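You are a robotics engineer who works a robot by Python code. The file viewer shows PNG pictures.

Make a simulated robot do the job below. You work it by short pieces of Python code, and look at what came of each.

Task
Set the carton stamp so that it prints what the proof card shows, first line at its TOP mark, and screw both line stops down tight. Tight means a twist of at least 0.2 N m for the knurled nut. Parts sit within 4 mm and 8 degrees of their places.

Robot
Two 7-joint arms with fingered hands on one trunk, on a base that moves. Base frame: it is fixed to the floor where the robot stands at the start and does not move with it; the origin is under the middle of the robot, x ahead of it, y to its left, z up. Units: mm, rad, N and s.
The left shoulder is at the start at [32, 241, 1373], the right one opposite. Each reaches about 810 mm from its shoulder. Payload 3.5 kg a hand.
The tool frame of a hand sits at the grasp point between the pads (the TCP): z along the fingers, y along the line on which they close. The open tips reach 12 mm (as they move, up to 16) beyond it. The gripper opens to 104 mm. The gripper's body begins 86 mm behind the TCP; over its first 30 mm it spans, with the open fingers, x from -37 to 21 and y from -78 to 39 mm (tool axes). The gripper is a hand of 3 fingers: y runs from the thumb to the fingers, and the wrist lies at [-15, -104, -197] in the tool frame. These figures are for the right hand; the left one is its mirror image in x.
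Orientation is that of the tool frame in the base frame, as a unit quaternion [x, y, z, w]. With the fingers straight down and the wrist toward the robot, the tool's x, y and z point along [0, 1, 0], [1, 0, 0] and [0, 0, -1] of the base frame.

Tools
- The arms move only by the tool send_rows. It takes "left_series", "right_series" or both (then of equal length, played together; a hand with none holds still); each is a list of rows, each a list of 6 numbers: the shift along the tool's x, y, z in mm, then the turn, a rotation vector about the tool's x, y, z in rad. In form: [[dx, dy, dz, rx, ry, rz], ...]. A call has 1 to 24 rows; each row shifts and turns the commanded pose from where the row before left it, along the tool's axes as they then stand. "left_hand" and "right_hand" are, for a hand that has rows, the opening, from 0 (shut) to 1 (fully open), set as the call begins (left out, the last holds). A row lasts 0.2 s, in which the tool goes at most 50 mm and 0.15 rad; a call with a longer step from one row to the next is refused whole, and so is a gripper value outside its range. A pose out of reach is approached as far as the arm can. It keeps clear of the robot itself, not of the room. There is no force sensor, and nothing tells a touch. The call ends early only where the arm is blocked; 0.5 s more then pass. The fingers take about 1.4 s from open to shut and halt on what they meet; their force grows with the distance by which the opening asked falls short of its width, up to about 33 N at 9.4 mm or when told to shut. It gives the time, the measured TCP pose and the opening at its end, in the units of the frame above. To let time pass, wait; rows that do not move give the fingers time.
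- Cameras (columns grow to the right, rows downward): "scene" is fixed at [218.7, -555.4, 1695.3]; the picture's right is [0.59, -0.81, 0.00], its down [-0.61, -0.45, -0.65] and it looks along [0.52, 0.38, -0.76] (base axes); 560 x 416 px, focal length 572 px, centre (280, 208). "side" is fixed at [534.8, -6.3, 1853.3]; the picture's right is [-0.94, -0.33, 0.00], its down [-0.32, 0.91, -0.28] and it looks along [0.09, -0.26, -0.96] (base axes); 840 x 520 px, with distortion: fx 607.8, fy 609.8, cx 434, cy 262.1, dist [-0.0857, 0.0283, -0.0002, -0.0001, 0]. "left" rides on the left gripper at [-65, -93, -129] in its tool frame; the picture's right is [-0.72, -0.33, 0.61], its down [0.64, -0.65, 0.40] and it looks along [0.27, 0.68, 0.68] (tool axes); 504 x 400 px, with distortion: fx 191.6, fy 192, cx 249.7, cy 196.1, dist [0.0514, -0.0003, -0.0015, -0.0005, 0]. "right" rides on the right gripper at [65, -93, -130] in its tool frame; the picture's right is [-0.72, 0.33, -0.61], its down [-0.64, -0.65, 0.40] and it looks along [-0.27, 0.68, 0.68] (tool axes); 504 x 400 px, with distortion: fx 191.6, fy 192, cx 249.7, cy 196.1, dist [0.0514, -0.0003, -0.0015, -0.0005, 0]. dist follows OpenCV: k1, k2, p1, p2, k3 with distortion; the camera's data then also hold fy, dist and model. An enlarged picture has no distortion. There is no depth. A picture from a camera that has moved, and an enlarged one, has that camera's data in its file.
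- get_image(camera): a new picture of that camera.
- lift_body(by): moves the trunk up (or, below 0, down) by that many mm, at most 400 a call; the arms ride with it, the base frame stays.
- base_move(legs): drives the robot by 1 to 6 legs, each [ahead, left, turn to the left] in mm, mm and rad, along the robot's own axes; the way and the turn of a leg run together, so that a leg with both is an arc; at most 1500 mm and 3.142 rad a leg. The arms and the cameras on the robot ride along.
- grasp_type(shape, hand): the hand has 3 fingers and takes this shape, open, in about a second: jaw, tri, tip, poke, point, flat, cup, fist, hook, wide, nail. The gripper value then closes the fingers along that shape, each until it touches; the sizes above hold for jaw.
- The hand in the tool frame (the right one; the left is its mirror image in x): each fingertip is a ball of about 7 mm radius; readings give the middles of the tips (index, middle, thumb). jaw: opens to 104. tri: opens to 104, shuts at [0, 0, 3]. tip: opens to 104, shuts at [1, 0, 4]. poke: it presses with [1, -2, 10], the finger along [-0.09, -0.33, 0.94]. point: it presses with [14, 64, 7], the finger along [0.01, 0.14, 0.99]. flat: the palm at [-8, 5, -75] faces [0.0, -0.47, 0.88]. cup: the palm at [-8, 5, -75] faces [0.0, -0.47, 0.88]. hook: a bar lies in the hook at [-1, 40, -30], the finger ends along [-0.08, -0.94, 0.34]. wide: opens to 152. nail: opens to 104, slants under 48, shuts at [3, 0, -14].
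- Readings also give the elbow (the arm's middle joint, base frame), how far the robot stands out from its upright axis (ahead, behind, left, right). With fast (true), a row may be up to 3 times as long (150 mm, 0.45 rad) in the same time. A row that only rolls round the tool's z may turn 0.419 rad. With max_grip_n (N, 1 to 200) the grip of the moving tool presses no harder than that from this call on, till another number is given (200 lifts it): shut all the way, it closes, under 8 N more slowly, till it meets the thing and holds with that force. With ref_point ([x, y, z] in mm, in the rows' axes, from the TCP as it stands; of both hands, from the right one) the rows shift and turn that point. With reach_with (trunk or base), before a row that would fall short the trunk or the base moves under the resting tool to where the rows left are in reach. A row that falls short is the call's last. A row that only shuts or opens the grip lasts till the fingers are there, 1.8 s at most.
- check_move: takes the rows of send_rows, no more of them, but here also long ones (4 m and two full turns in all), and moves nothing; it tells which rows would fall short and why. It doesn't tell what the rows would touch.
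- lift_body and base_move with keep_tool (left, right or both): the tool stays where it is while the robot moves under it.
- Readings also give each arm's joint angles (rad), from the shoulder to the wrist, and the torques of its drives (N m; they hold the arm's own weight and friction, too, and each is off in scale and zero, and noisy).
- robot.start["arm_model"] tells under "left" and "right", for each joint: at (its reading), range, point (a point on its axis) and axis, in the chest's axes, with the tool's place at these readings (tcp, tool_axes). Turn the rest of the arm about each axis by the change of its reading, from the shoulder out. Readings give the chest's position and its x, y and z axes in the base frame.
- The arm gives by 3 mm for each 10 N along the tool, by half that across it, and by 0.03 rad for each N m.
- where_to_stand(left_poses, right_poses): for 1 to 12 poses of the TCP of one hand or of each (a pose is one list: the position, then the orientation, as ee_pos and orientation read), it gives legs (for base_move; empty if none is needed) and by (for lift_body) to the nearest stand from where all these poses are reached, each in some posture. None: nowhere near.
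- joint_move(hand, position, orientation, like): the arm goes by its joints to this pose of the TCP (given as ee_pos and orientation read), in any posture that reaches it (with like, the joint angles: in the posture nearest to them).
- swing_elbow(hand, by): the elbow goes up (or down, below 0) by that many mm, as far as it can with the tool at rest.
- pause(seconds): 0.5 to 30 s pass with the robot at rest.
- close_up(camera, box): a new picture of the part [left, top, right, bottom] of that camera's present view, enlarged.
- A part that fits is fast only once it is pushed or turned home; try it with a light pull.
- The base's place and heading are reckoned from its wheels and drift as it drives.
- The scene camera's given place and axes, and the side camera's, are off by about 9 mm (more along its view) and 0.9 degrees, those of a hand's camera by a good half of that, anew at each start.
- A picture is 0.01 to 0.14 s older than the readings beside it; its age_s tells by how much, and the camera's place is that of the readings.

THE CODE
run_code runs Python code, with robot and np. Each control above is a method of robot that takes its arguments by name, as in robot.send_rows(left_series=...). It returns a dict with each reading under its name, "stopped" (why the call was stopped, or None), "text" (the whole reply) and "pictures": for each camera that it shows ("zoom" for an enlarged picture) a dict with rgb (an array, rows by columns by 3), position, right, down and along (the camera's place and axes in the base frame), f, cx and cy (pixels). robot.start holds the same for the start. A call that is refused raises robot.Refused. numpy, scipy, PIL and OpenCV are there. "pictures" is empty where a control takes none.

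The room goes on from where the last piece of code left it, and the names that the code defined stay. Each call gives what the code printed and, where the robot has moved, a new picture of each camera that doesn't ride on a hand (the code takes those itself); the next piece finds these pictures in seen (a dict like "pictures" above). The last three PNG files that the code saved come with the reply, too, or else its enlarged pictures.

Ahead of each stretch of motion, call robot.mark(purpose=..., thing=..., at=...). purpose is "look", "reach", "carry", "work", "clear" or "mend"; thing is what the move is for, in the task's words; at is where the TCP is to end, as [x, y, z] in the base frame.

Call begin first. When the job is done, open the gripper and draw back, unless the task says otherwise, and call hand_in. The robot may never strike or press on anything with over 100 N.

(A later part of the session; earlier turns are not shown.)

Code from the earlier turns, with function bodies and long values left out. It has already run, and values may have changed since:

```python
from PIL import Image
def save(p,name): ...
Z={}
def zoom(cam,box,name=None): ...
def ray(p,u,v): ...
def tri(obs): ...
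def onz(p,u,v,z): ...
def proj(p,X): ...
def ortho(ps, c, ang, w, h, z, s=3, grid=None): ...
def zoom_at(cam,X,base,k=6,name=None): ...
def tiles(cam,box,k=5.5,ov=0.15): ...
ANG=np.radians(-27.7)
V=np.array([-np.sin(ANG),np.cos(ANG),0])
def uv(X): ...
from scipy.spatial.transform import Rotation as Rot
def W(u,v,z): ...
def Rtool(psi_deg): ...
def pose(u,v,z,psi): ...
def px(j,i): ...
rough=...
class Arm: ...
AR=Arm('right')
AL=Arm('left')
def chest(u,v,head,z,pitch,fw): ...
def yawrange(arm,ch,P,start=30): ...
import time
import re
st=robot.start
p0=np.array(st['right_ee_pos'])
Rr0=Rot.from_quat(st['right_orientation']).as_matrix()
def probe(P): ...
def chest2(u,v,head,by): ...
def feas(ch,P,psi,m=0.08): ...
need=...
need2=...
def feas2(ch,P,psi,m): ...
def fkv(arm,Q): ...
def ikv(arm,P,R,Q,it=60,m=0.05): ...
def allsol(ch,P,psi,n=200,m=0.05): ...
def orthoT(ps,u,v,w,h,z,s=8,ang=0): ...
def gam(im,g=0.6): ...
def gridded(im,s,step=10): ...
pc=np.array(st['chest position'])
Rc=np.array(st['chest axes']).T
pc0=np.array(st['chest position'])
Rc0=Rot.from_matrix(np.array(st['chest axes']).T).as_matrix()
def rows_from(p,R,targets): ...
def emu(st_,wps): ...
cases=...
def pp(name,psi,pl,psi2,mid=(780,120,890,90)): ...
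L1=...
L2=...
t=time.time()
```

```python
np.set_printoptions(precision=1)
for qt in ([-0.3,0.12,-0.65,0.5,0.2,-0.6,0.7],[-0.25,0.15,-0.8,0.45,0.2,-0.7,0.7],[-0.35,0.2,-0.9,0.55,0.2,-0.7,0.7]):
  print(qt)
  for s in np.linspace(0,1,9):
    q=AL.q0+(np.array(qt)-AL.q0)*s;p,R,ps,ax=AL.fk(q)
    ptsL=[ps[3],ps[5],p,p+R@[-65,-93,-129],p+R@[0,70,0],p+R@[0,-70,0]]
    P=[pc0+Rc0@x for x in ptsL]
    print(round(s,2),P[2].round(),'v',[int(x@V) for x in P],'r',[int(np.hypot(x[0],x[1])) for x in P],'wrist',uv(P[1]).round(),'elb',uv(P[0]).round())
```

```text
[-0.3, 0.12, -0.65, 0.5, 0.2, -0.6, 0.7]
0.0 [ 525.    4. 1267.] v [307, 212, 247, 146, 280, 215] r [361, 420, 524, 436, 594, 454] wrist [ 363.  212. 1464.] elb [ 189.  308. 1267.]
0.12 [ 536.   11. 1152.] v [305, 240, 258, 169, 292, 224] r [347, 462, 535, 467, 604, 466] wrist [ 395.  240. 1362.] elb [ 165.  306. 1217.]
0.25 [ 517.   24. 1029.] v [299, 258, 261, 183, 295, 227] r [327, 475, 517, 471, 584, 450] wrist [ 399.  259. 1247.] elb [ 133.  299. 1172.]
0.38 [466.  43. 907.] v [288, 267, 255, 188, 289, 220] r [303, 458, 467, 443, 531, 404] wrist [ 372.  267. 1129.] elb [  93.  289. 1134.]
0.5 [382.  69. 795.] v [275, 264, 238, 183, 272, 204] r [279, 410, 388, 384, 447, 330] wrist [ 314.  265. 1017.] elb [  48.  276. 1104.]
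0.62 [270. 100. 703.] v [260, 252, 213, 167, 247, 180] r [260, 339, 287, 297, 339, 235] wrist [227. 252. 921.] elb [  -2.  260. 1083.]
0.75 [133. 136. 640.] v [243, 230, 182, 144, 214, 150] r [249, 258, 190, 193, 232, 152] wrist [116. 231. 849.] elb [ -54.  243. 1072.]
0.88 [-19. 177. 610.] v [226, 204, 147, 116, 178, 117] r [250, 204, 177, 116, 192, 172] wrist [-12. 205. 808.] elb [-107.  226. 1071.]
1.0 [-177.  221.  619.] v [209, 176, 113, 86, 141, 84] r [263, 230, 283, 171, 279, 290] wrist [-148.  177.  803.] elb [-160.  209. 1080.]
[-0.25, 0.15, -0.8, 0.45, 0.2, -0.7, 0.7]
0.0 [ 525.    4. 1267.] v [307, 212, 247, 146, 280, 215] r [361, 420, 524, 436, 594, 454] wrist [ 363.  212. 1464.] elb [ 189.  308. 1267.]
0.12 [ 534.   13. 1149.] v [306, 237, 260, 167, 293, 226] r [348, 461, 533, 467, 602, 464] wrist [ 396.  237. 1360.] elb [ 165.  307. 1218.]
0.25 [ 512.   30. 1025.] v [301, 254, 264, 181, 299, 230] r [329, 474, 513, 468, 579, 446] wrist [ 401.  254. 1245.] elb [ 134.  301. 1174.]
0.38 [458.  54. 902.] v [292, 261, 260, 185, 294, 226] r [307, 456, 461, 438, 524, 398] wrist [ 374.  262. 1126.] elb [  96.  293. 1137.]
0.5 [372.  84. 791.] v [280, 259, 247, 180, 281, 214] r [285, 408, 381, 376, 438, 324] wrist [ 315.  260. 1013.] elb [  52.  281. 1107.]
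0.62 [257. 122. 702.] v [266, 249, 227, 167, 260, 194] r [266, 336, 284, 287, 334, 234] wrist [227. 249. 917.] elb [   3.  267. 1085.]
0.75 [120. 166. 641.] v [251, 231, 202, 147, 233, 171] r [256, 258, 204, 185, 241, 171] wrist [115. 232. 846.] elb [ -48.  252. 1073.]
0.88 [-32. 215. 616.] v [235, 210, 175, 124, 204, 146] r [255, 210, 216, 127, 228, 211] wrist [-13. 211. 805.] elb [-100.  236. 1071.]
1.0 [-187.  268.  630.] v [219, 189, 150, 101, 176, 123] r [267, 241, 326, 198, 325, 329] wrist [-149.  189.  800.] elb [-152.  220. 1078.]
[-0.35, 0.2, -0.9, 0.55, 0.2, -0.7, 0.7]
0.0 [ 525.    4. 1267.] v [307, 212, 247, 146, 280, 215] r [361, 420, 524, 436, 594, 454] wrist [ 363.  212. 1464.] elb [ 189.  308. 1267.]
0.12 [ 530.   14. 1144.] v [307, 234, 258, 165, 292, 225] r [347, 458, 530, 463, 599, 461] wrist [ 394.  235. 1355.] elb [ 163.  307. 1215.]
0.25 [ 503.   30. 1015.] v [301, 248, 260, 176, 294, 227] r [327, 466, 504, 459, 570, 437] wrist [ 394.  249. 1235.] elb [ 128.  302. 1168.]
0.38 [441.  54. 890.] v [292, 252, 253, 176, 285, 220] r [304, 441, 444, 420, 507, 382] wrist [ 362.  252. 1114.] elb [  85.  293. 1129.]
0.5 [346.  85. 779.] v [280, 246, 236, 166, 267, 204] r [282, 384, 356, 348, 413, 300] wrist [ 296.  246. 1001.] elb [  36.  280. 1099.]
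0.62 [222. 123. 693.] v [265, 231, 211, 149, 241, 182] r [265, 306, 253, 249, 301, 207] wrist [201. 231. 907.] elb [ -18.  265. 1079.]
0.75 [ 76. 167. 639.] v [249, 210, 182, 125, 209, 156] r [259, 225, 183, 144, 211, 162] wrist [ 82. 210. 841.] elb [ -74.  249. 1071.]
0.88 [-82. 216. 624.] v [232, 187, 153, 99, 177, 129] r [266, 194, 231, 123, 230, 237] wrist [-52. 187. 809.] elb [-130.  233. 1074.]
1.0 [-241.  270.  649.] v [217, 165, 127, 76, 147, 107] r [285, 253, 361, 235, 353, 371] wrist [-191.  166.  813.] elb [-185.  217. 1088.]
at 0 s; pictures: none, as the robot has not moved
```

```python
qt=[-0.1,0.2,-0.65,0.4,0.2,-0.55,0.7]
for s in np.linspace(0,1,9):
    q=AL.q0+(np.array(qt)-AL.q0)*s;p,R,ps,ax=AL.fk(q)
    P=[pc0+Rc0@x for x in [ps[3],ps[5],p,p+R@[-65,-93,-129],p+R@[0,70,0],p+R@[0,-70,0]]]
    print(round(s,2),P[2].round(),'v',[int(x@V) for x in P],'r',[int(np.hypot(x[0],x[1])) for x in P])
Pt=pc0+Rc0@p;Qt=Rot.from_matrix(Rc0@R).as_quat()
robot.mark(purpose='clear',thing='idle left arm, away from the wall',at=[float(x) for x in Pt])
try:
    r=robot.joint_move(hand='left',position=[float(x) for x in Pt],orientation=[float(x) for x in Qt],like=qt);print(r['text'])
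except robot.Refused as e: print('refused',e)
```

```text
0.0 [ 525.    4. 1267.] v [307, 212, 247, 146, 280, 215] r [361, 420, 524, 436, 594, 454]
0.12 [ 544.   17. 1160.] v [310, 245, 268, 176, 302, 233] r [352, 466, 544, 473, 613, 475]
0.25 [ 538.   38. 1044.] v [309, 272, 283, 200, 320, 247] r [338, 488, 538, 486, 606, 471]
0.38 [502.  68. 926.] v [305, 292, 293, 218, 330, 255] r [322, 482, 506, 472, 571, 441]
0.5 [436. 104. 815.] v [298, 302, 295, 227, 333, 256] r [305, 450, 448, 428, 510, 386]
0.62 [342. 148. 719.] v [290, 305, 290, 228, 328, 251] r [291, 398, 373, 361, 430, 316]
0.75 [225. 197. 646.] v [280, 299, 279, 222, 318, 240] r [281, 336, 299, 281, 349, 250]
0.88 [ 91. 251. 603.] v [269, 289, 264, 210, 303, 225] r [278, 291, 267, 215, 303, 235]
1.0 [-52. 308. 594.] v [258, 275, 248, 196, 287, 210] r [283, 291, 312, 216, 331, 299]
clock: 2.8
left_ee_pos: [383.3, 140.5, 807.1]
left_orientation: [0.669, 0.662, -0.159, -0.299]
left_grip_width: 103.8
left_shape: jaw
left_fingertips: [[-5.8, 57.8, 3.0], [11.0, 59.2, 3.4], [0.0, -58.9, 2.2]]
left_joint angles: [0.506, 0.054, -0.684, 0.986, 0.185, -1.454, 0.487]
left_joint torques: [10.72, -2.08, 1.3, 4.3, -0.01, -0.16, 0.0]
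left_elbow: [189.4, 236.8, 1113.3]
right_ee_pos: [425.1, -376.0, 1094.8]
right_orientation: [0.708, 0.706, 0.0, 0.0]
right_grip_width: 103.4
right_shape: jaw
right_fingertips: [[6.0, 57.9, 3.3], [-10.8, 58.9, 4.0], [-0.1, -59.1, 1.6]]
right_joint angles: [0.103, 0.918, 0.038, 2.115, 0.773, -1.391, 0.41]
right_joint torques: [6.78, 8.25, 5.11, 2.98, -0.12, 0.53, 0.04]
right_elbow: [72.7, -480.9, 1193.5]
trunk travel left (down, up): [-468.0, 286.0]
robot x, y, heading: [-1.2, 1.6, 0.001]
stands out: [500.0, 240.0, 313.0, 557.0]
chest position: [12.6, -0.0, 1373.5]
chest axes: [[0.9995, 0.0001, -0.0325], [-0.0001, 1.0, 0.0001], [0.0325, -0.0001, 0.9995]]
stopped (left hand): the arm was blocked; the commanded pose is now the measured one
at 3 s; pictures: scene, side
```

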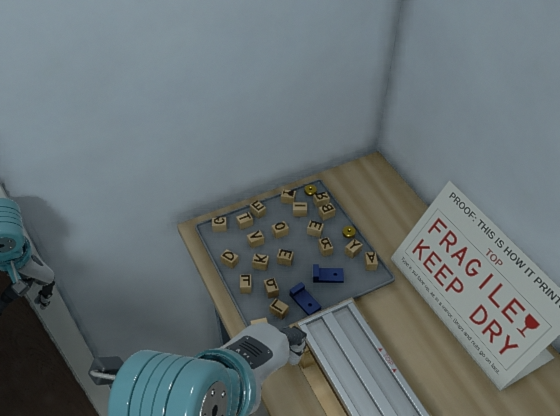

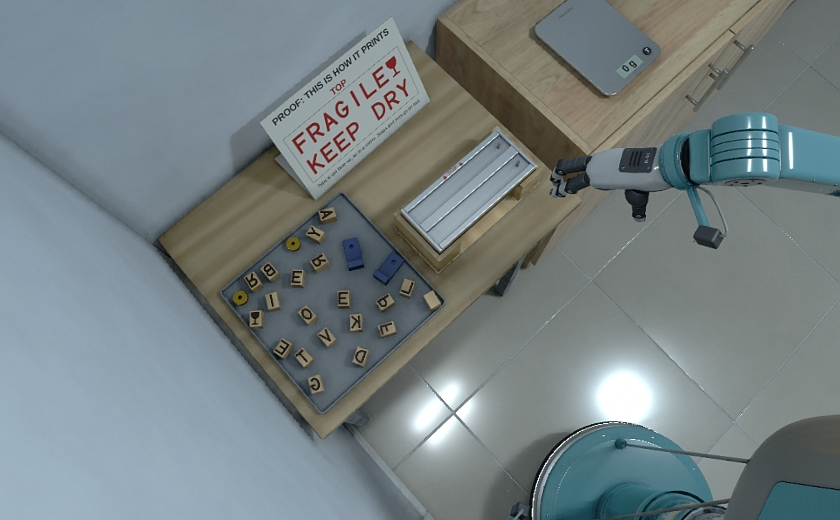

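```python
r=robot.get_image(camera='left');L1p=r['pictures']['left'];Image.fromarray(gam(L1p['rgb'])).resize((1008,800)).save('a.png')
p=zoom('scene',[0,170,160,416]);Image.fromarray(gam(p['rgb'])).resize((1120,832)).save('b.png');Z['c5']=p
p=zoom('side',[330,400,640,520]);Image.fromarray(gam(p['rgb'])).save('c.png');Z['s9']=p
print({a:b for a,b in L1p.items() if a!='rgb'})
```

```text
{'position': array([383.9,  45.8, 953.5]), 'right': array([-0.7, -0.6, -0.4]), 'down': array([-0.7,  0.7,  0.2]), 'along': array([ 0.1,  0.4, -0.9]), 'f': 191.6, 'cx': 249.7, 'cy': 196.1, 'fy': 192.0, 'dist': array([ 0.1, -0. , -0. , -0. ,  0. ]), 'model': 'radial', 'age_s': 0.024}
at 3 s; pictures: a.png, b.png, c.png
```

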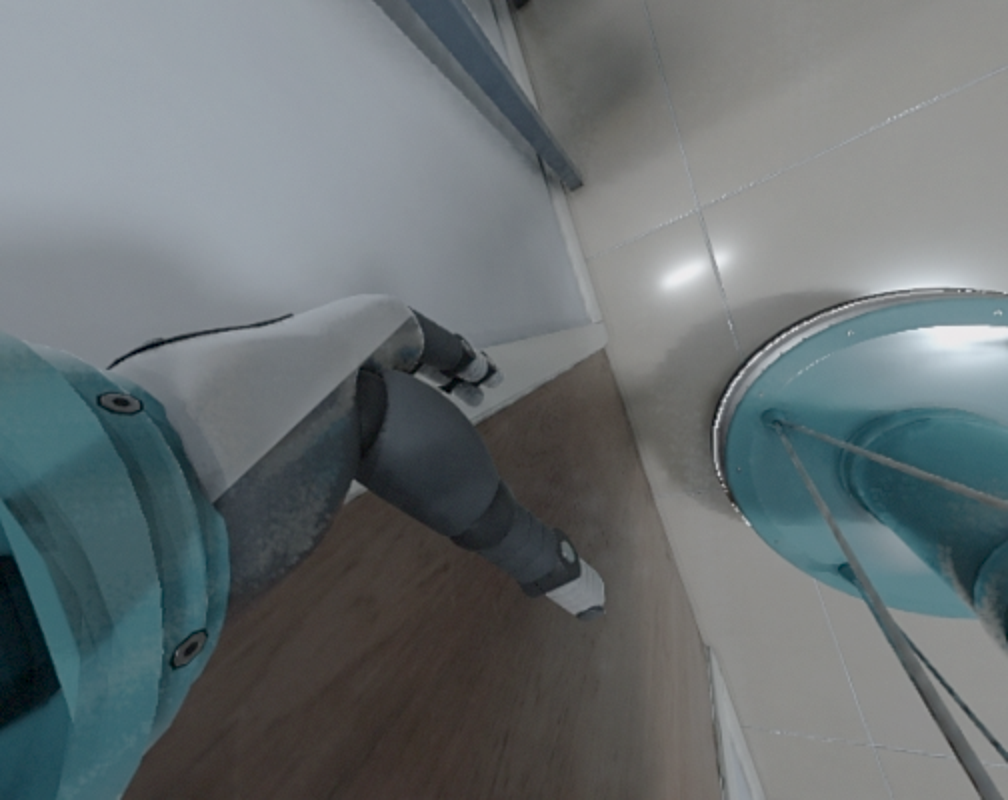

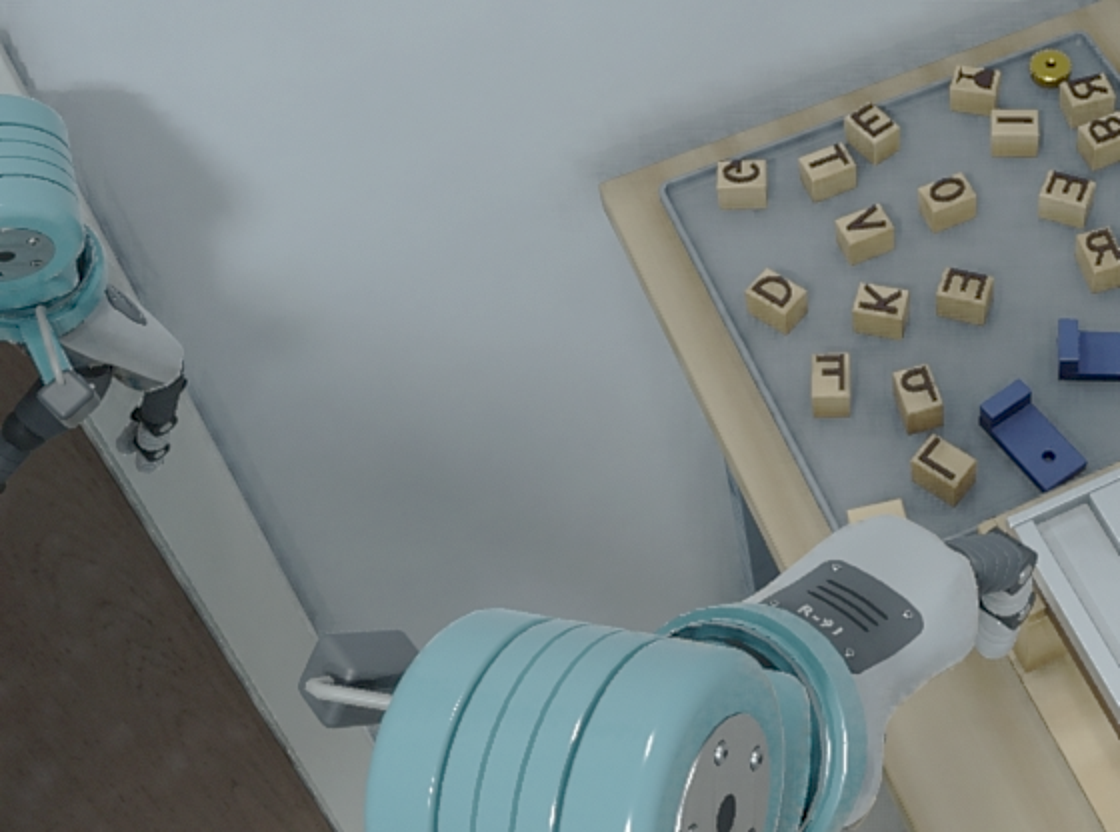

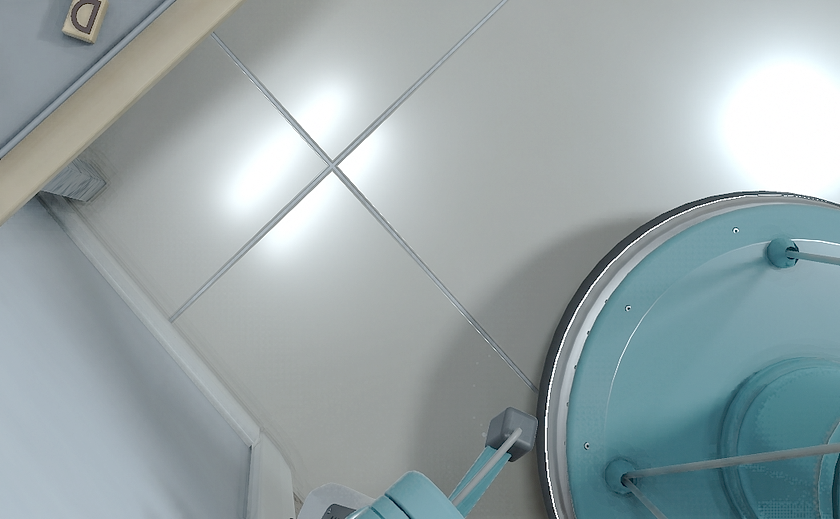

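```python
pl=np.array([383.3,140.5,807.1]);Rl=Rot.from_quat([0.669,0.662,-0.159,-0.299]).as_matrix()
print('axes in uv',[uv(Rl[:,i]*100) for i in range(3)])
for t in ([-5.8,57.8,3],[11,59.2,3.4],[28,74,-30],[15,-104,-197],[0,-59,2]): print(t,uv(pl+Rl@t))
# floor points of frame
for nm,q in [('frame foot far',(303,162)),('frame foot near',(303,173)),('door foot',(354,323)),('skirt',(292,127)),('leg',(290,93))]: print(nm,uv(onz(L1p,*q,0)))
for nm,q in [('skirt@grout',(171,320)),('frame foot',(262,432)),('frame foot2',(292,465)),('cross',(333,165)),('leg',(107,183))]: print(nm,uv(onz(Z['s9'],*q,0)))
# vertical frame edges by plan intersection
def vline(obs):
    A=[];b=[]
    for p,pts in obs:
        for q in pts:
            o,d=ray(p,*q);n=np.array([-d[1],d[0]]);n/=np.linalg.norm(n);A.append(n);b.append(n@o[:2])
    c=np.linalg.lstsq(np.array(A),np.array(b),rcond=None)[0];return uv([*c,0]),np.array(A)@c-b
print('frame/door edge',vline([(Z['c5'],[(55,230),(160,405)]),(L1p,[(245,207),(300,175)]),(Z['l2'],[(100,355),(260,274)])]))
print('frame/wall edge',vline([(Z['c5'],[(100,205),(155,310)]),(L1p,[(250,172),(296,162)]),(Z['l2'],[(5,293),(245,246)]),(Z['s9'],[(250,450),(247,515)])]))
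print('base centre check',[uv(onz(Z['s9'],*q,100)) for q in [(538,420),(620,250),(760,191)]])
```

```text
axes in uv [array([-39.1,  90.2,  18.3]), array([ 67.4,  41.6, -61. ]), array([-62.7, -11.5, -77.1])]
[-5.8, 57.8, 3] [313.4 321.  768.5]
[11, 59.2, 3.4] [307.5 336.7 770.4]
[28, 74, -30] [331.8 362.1 790.2]
[15, -104, -197] [ 321.5  295.5 1025.2]
[0, -59, 2] [233.  277.8 841.6]
frame foot far [325.7 370.6   0. ]
frame foot near [276.  385.8   0. ]
door foot [-508.3  379.     0. ]
skirt [496.2 371.2   0. ]
leg [636.8 336.8   0. ]
skirt@grout [487.1 395.8   0. ]
frame foot [336.4 400.3   0. ]
frame foot2 [290.6 399.1   0. ]
cross [485.9 153.9   0. ]
leg [643.3 351.5   0. ]
frame/door edge (array([255.3, 437. ,   0. ]), array([ -5.4, -12.9,  11.2,   6.7,   0. ,   0.4]))
frame/wall edge (array([331.5, 413. ,   0. ]), array([-14.6, -17.1,   9.8,   6.5,   6.8,   3.1,   5.9,   1.3]))
base centre check [array([161.5, 179.4, 100. ]), array([219.1,  -1. , 100. ]), array([ 159.8, -151.8,  100. ])]
at 3 s; pictures: none, as the robot has not moved
```

```python
p=zoom('scene',[5,255,95,330]);Image.fromarray(gam(p['rgb'])).resize((1120,832),Image.BICUBIC).save('a.png');Z['c6']=p
for t in ([-5.8,57.8,3],[11,59.2,3.4],[0,-59,2]): print(proj(p,pl+Rl@t)*2)
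p=zoom('left',[190,140,290,220]);Image.fromarray(gam(p['rgb'])).resize((1008,792),Image.BICUBIC).save('b.png');Z['l4']=p
for t in ([-5.8,57.8,3],[11,59.2,3.4],[0,-59,2]): print(proj(p,pl+Rl@t)*2)
for s in (0.45,0.5,0.55,0.6,0.65):
    q=AL.q0+(np.array(qt)-AL.q0)*s;p_,R_,ps,ax=AL.fk(q);P_=pc0+Rc0@p_;R_=Rc0@R_
    print(s,uv(P_),uv(P_+R_@[11,59,3]),uv(P_+R_@[28,74,-30]),np.degrees(Rot.from_matrix(R_@Rl.T).as_rotvec()))
p_,R_,ps,ax=AL.fk(np.array([0.506, 0.054, -0.684, 0.986, 0.185, -1.454, 0.487]));print(pc0+Rc0@p_,pl)
```

```text
[544.2 441.2]
[487.5 377.5]
[-73.8 600.1]
[502.2 496.7]
[396.6 586.4]
[ 926.6 1611.5]
0.45 [371.4 295.2 857.8] [406.2 335.3 829.6] [418.6 365.2 853. ] [ -9.2 -13.   11.8]
0.5 [337.7 295.1 814.6] [370.6 335.3 784.3] [383.6 365.8 806.7] [ -8.4 -10.4  12.9]
0.55 [299.6 293.9 774. ] [330.4 334.2 741.6] [343.9 365.2 763. ] [-7.5 -7.9 13.9]
0.6 [257.2 291.7 736.3] [285.9 331.9 702.1] [299.9 363.4 722.5] [-6.5 -5.4 14.9]
0.65 [210.8 288.4 702.1] [237.4 328.6 666.3] [251.9 360.5 685.7] [-5.5 -3.  15.7]
[384.9 140.2 807.6] [383.3 140.5 807.1]
at 3 s; pictures: a.png, b.png
```

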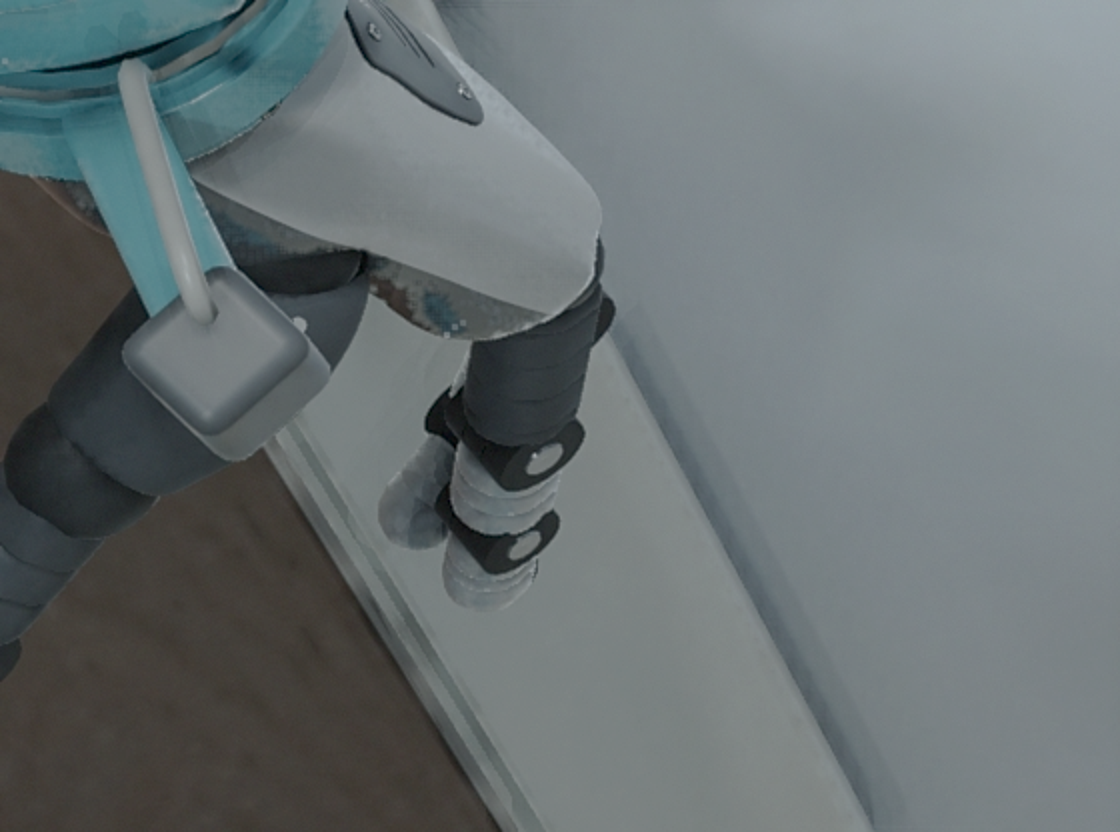

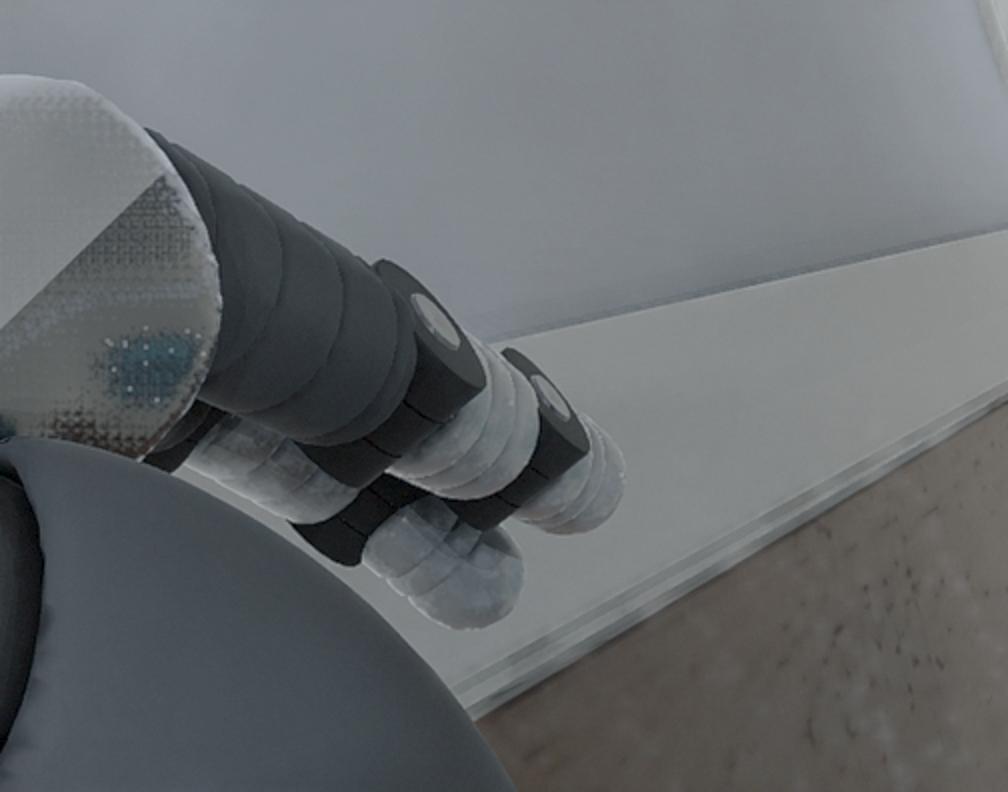

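```python
d=Rl.T@(W(8,-70,0))
robot.mark(purpose='mend',thing='idle left arm, away from the door frame',at=[float(x) for x in pl+W(8,-70,0)])
rows=[[*map(float,d*f),0,0,0] for f in (0.25,0.4,0.35)]
print(robot.check_move(left_series=rows)['text'][:200])
r=robot.send_rows(left_series=rows);print(r['text'])
ql=np.array(r['left_joint angles']);print(uv(r['left_ee_pos']))
for qt in ([-0.1,0.17,-0.65,0.4,0.2,-0.55,0.7],[-0.2,0.15,-0.65,0.45,0.2,-0.6,0.7]):
  for s in np.linspace(0,1,6):
    q=ql+(np.array(qt)-ql)*s;p,R,ps,ax=AL.fk(q)
    P=[pc0+Rc0@x for x in [ps[3],ps[5],p,p+R@[-65,-93,-129],p+R@[0,70,0],p+R@[0,-70,0]]]
    print(round(s,2),P[2].round(),'v',[int(x@V) for x in P],'r',[int(np.hypot(x[0],x[1])) for x in P],uv(P[1]).round())
```

```text
every row is in reach
left fingertips at the last pose, as now bent (base frame): [[402.0, 72.0, 769.0], [404.0, 89.0, 771.0], [311.0, 72.0, 842.0]]
clock: 3.7
left_ee_pos: [359.6, 74.3, 808.8]
left_orientation: [0.669, 0.661, -0.158, -0.3]
left_grip_width: 103.8
left_shape: jaw
left_fingertips: [[-5.8, 57.8, 3.0], [11.0, 59.2, 3.4], [0.0, -58.9, 2.2]]
left_joint angles: [0.494, -0.051, -0.777, 0.974, 0.15, -1.48, 0.618]
left_joint torques: [9.03, -3.38, 1.32, 4.6, -0.05, -0.09, 0.08]
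left_elbow: [184.4, 202.6, 1111.8]
right_ee_pos: [425.0, -376.3, 1094.9]
right_orientation: [0.708, 0.706, 0.0, 0.0]
right_grip_width: 103.4
right_shape: jaw
right_fingertips: [[6.0, 57.9, 3.3], [-10.8, 58.9, 4.0], [-0.1, -59.1, 1.6]]
right_joint angles: [0.103, 0.918, 0.038, 2.117, 0.773, -1.391, 0.41]
right_joint torques: [6.67, 7.69, 5.33, 3.04, -0.04, 0.57, 0.07]
right_elbow: [73.4, -482.9, 1193.3]
left joints allow a turn about the tool's z of: [1.047, -0.349]
trunk travel left (down, up): [-468.0, 286.0]
robot x, y, heading: [-1.2, 1.5, 0.001]
stands out: [500.0, 240.0, 302.0, 557.0]
chest position: [12.5, -0.3, 1373.6]
chest axes: [[0.9995, 0.0, -0.0324], [0.0, 1.0, 0.0002], [0.0324, -0.0002, 0.9995]]
[283.8 232.9 808.8]
0.0 [360.  74. 808.] v [267, 225, 233, 150, 262, 204] r [275, 400, 367, 360, 422, 312] [ 331.  226. 1027.]
0.2 [301. 108. 736.] v [265, 240, 235, 162, 265, 205] r [267, 364, 319, 316, 371, 268] [273. 241. 952.]
0.4 [227. 146. 675.] v [262, 251, 234, 170, 266, 203] r [262, 320, 269, 262, 317, 224] [199. 251. 888.]
0.6 [141. 189. 629.] v [258, 257, 233, 175, 266, 199] r [261, 280, 235, 210, 275, 199] [112. 258. 839.]
0.8 [ 47. 236. 601.] v [254, 260, 230, 178, 265, 195] r [265, 260, 240, 179, 268, 218] [ 15. 260. 807.]
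1.0 [-52. 285. 592.] v [250, 260, 227, 179, 265, 190] r [274, 274, 289, 197, 306, 279] [-87. 260. 794.]
0.0 [360.  74. 808.] v [267, 225, 233, 150, 262, 204] r [275, 400, 367, 360, 422, 312] [ 331.  226. 1027.]
0.2 [288. 104. 734.] v [261, 234, 225, 154, 255, 196] r [263, 355, 306, 306, 357, 256] [268. 234. 949.]
0.4 [201. 137. 673.] v [254, 237, 214, 154, 245, 184] r [254, 302, 243, 241, 288, 200] [188. 237. 883.]
0.6 [101. 175. 629.] v [246, 234, 201, 150, 232, 170] r [252, 252, 201, 176, 236, 172] [ 94. 235. 834.]
0.8 [ -7. 215. 606.] v [238, 228, 187, 143, 219, 155] r [257, 229, 215, 143, 233, 204] [-10. 229. 804.]
1.0 [-120.  259.  605.] v [230, 220, 173, 135, 206, 140] r [268, 250, 285, 179, 291, 284] [-119.  221.  796.]
at 4 s; pictures: scene, side
```

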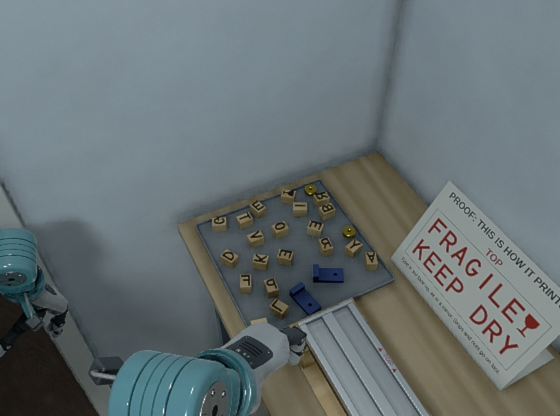

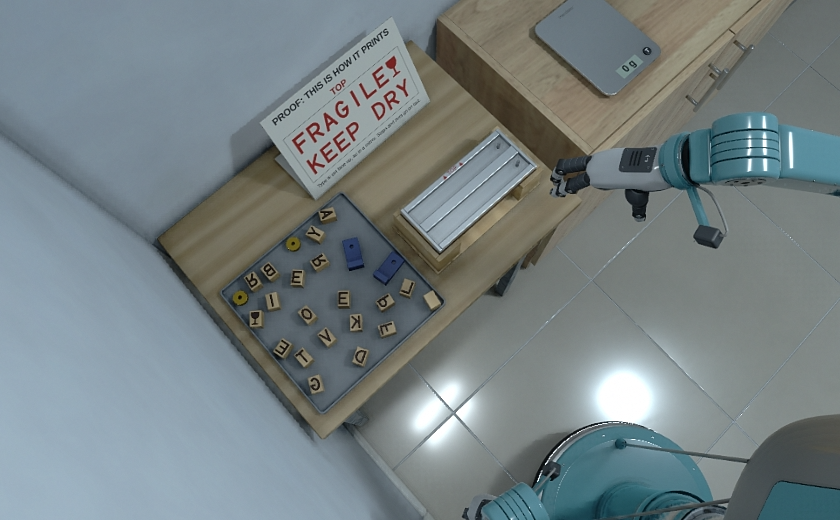

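```python
qt=[-0.14,0.17,-0.65,0.42,0.2,-0.55,0.7]
p,R,ps,ax=AL.fk(np.array(qt));Pt=pc0+Rc0@p;Qt=Rot.from_matrix(Rc0@R).as_quat()
robot.mark(purpose='clear',thing='idle left arm, to my side',at=[float(x) for x in Pt])
try:
    r=robot.joint_move(hand='left',position=[float(x) for x in Pt],orientation=[float(x) for x in Qt],like=qt);print(r['text'])
except robot.Refused as e: print('refused',e)
```

```text
clock: 5.6
left_ee_pos: [-76.8, 278.8, 595.4]
left_orientation: [0.523, 0.717, -0.283, -0.363]
left_grip_width: 103.8
left_shape: jaw
left_fingertips: [[-5.8, 57.8, 3.0], [11.0, 59.2, 3.4], [0.0, -58.9, 2.2]]
left_joint angles: [-0.136, 0.164, -0.63, 0.407, 0.202, -0.545, 0.679]
left_joint torques: [-0.44, 1.13, -0.43, 0.27, -0.01, -0.39, 0.05]
left_elbow: [2.8, 274.6, 1074.2]
right_ee_pos: [424.9, -376.0, 1094.9]
right_orientation: [0.708, 0.706, 0.0, 0.0]
right_grip_width: 103.4
right_shape: jaw
right_fingertips: [[6.0, 57.9, 3.3], [-10.8, 58.9, 4.0], [-0.1, -59.1, 1.6]]
right_joint angles: [0.101, 0.918, 0.038, 2.117, 0.773, -1.391, 0.41]
right_joint torques: [7.1, 7.77, 5.22, 2.96, -0.08, 0.5, 0.09]
right_elbow: [71.2, -482.0, 1193.6]
trunk travel left (down, up): [-468.0, 286.0]
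robot x, y, heading: [-1.2, 1.5, 0.001]
stands out: [500.0, 240.0, 341.0, 557.0]
chest position: [12.4, 0.1, 1373.6]
chest axes: [[0.9995, 0.0, -0.0323], [0.0, 1.0, -0.0001], [0.0323, 0.0001, 0.9995]]
at 6 s; pictures: scene, side
```

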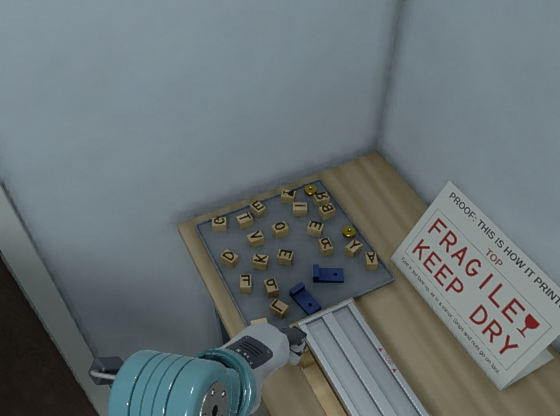

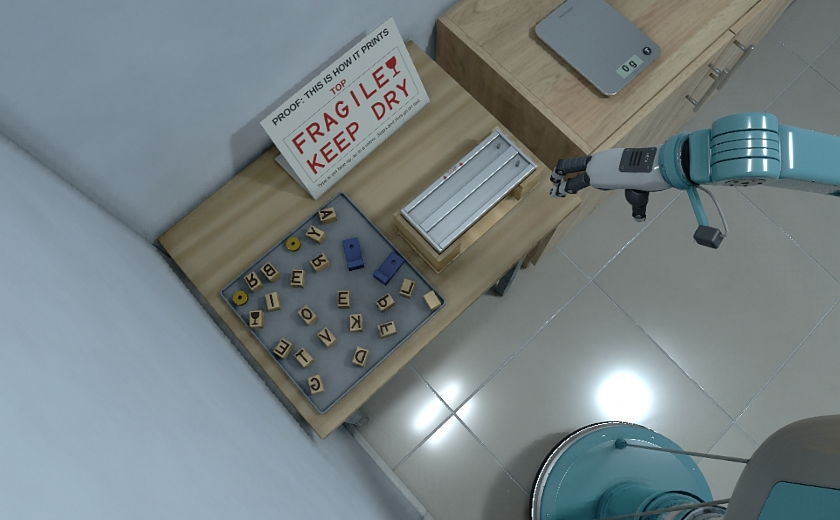

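```python
robot.mark(purpose='reach',thing='type tray',at=[float(x) for x in W(780,60,1095)])
r=robot.base_move(legs=[[0,0,0.5]],keep_tool='right');print(r['stopped'],r['robot x, y, heading'],r['right_ee_pos'],r['right_joint angles'])
if r['stopped'] is None:
    x,y,h=r['robot x, y, heading'];hT=ANG+np.radians(75);th=hT-h
    d=W(240,85,0)[:2]-[x,y];a=-(h+th/2);c,s_=np.cos(a),np.sin(a)
    way=np.array([c*d[0]-s_*d[1],s_*d[0]+c*d[1]])/np.sinc(th/2/np.pi);print(way,th)
    r=robot.base_move(legs=[[float(way[0]),float(way[1]),float(th)]]);print(r['text'])
    x,y,h=r['robot x, y, heading'];print(uv([x,y,0]),np.degrees(h-ANG),uv(r['right_ee_pos']))
```

```text
None [-0.7, -0.2, 0.509] [427.1, -372.9, 1093.4] [-0.745, 0.445, 1.15, 2.356, 0.922, -1.398, 0.166]
[ 176.9 -185.5] 0.3165407361933179
clock: 12.3
left_ee_pos: [-3.7, 98.4, 595.2]
left_orientation: [0.194, 0.866, -0.405, -0.22]
left_grip_width: 103.8
left_shape: jaw
left_fingertips: [[-5.8, 57.8, 3.0], [11.0, 59.2, 3.4], [0.0, -58.9, 2.2]]
left_joint angles: [-0.134, 0.164, -0.63, 0.405, 0.201, -0.546, 0.679]
left_joint torques: [-0.58, 1.52, 0.19, 0.56, 0.0, -0.31, 0.05]
left_elbow: [53.4, 151.9, 1072.9]
right_ee_pos: [772.3, -260.4, 1093.6]
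right_orientation: [0.585, 0.811, 0.001, -0.001]
right_grip_width: 103.4
right_shape: jaw
right_fingertips: [[6.0, 57.9, 3.3], [-10.8, 58.9, 4.0], [-0.1, -59.1, 1.6]]
right_joint angles: [-0.745, 0.447, 1.148, 2.356, 0.922, -1.398, 0.166]
right_joint torques: [-2.07, 5.31, 4.51, 2.9, 0.12, 0.53, 0.07]
right_elbow: [439.2, -410.6, 1180.2]
trunk travel left (down, up): [-468.0, 286.0]
robot x, y, heading: [252.3, -39.2, 0.819]
stands out: [258.0, 240.0, 340.0, 588.0]
chest position: [258.6, -27.7, 1373.5]
chest axes: [[0.6824, 0.7303, -0.0329], [-0.7307, 0.6827, 0.0005], [0.0228, 0.0237, 0.9995]]
[241.6  82.6   0. ] 74.62524342121442 [ 804.8  128.4 1093.6]
at 12 s; pictures: scene, side
```

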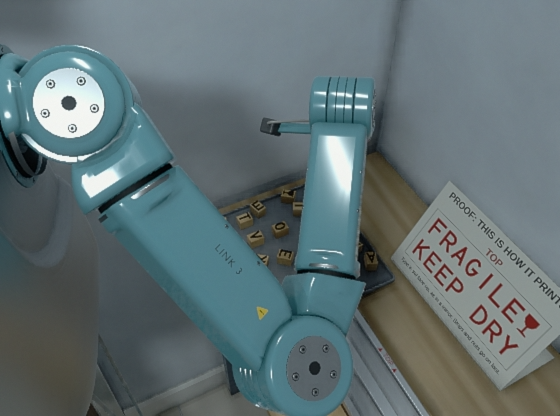

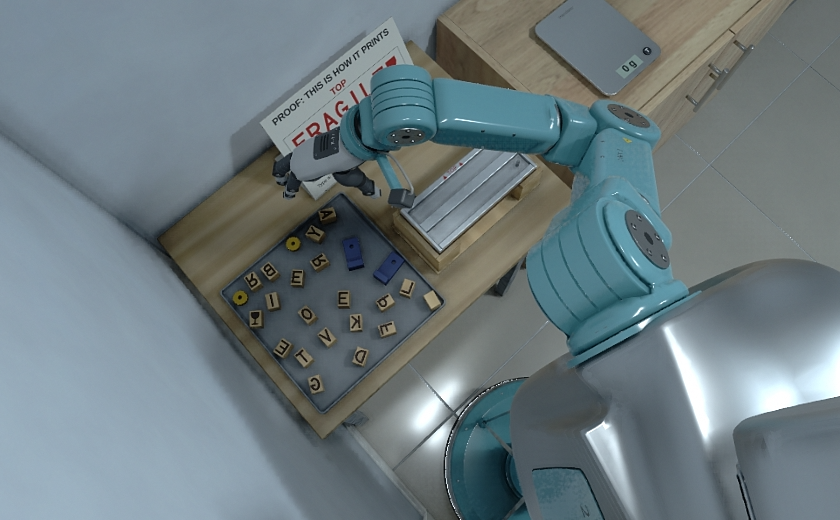

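```python
np.set_printoptions(precision=2)
CUR=r
def tool(r=None):
    r=r or CUR;return np.array(r['right_ee_pos'],float),Rot.from_quat(r['right_orientation']).as_matrix()
def hand_tiles(points,k=3.0):
    base=robot.get_image(camera='right')['pictures']['right'];out=[]
    todo=[np.array(P,float) for P in points]
    while todo:
        P=todo.pop(0)
        if (P-base['position'])@base['along']<20: continue
        q=proj(base,P)
        if not(8<q[0]<496 and 8<q[1]<392):continue
        t=zoom_at('right',P,base,k);out.append(t)
        todo=[X for X in todo if not(np.all(proj(t,X)>50) and np.all(proj(t,X)<[454,346]))]
    return base,out
FP=[W(*v[0],787) for v in rough.values()]+[W(788,350*0+300,787),W(790,265,787),W(730,265,787),W(730,320,787),W(795,-95,845),W(795,20,845),W(700,20,845),W(745,-200,845)]
VIEWS=[]
def view(k=3.0,pts=None):
    b,t=hand_tiles(FP if pts is None else pts,k);VIEWS.append(dict(base=b,tiles=t,tool=tool(),r={a:c for a,c in CUR.items() if a not in('pictures','text')}));return VIEWS[-1]
v=view(4);print(len(v['tiles']),v['base']['position'],[t['position'] for t in v['tiles']][:3])
Image.fromarray(v['base']['rgb']).resize((1008,800),Image.BICUBIC).save('a.png')
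robot.mark(purpose='reach',thing='type tray',at=[772.,-260.,954.])
CUR=r=robot.lift_body(by=-140);print(r['text'])
v=view(3);print(len(v['tiles']))
Image.fromarray(v['base']['rgb']).resize((1008,800),Image.BICUBIC).save('b.png')
Image.fromarray(orthoT([v['base']]+v['tiles'],775,215,330,330,787,s=3.5)).save('c.png')
```

```text
8 [ 662.5 -229.5 1224.2] [array([ 662.5, -229.5, 1224.2]), array([ 662.5, -229.5, 1224.2]), array([ 662.5, -229.5, 1224.2])]
clock: 14.5
left_ee_pos: [-5.1, 97.5, 456.3]
left_orientation: [0.194, 0.865, -0.407, -0.221]
left_grip_width: 103.8
left_shape: jaw
left_fingertips: [[-5.8, 57.8, 3.0], [11.0, 59.2, 3.4], [0.0, -58.9, 2.2]]
left_joint angles: [-0.143, 0.112, -0.311, 0.428, -0.028, -0.524, 0.579]
left_joint torques: [-1.33, 0.78, -0.05, -0.06, 0.01, -0.16, 0.08]
left_elbow: [64.2, 154.8, 932.3]
right_ee_pos: [771.6, -260.8, 955.3]
right_orientation: [0.585, 0.811, 0.002, 0.0]
right_grip_width: 103.4
right_shape: jaw
right_fingertips: [[6.0, 57.9, 3.3], [-10.8, 58.9, 4.0], [-0.1, -59.1, 1.6]]
right_joint angles: [-0.763, 0.387, 1.222, 2.377, 0.995, -1.346, 0.119]
right_joint torques: [-2.69, 5.09, 4.38, 2.52, 0.0, 0.51, 0.11]
right_elbow: [431.9, -395.5, 1049.0]
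trunk travel left (down, up): [-328.0, 426.0]
robot x, y, heading: [252.7, -39.3, 0.821]
stands out: [258.0, 240.0, 324.0, 587.0]
chest position: [277.9, -9.7, 1233.9]
chest axes: [[0.6787, 0.7266, -0.1065], [-0.7308, 0.6826, 0.0001], [0.0727, 0.0778, 0.9943]]
7
at 14 s; pictures: scene, side, a.png, b.png, c.png
```

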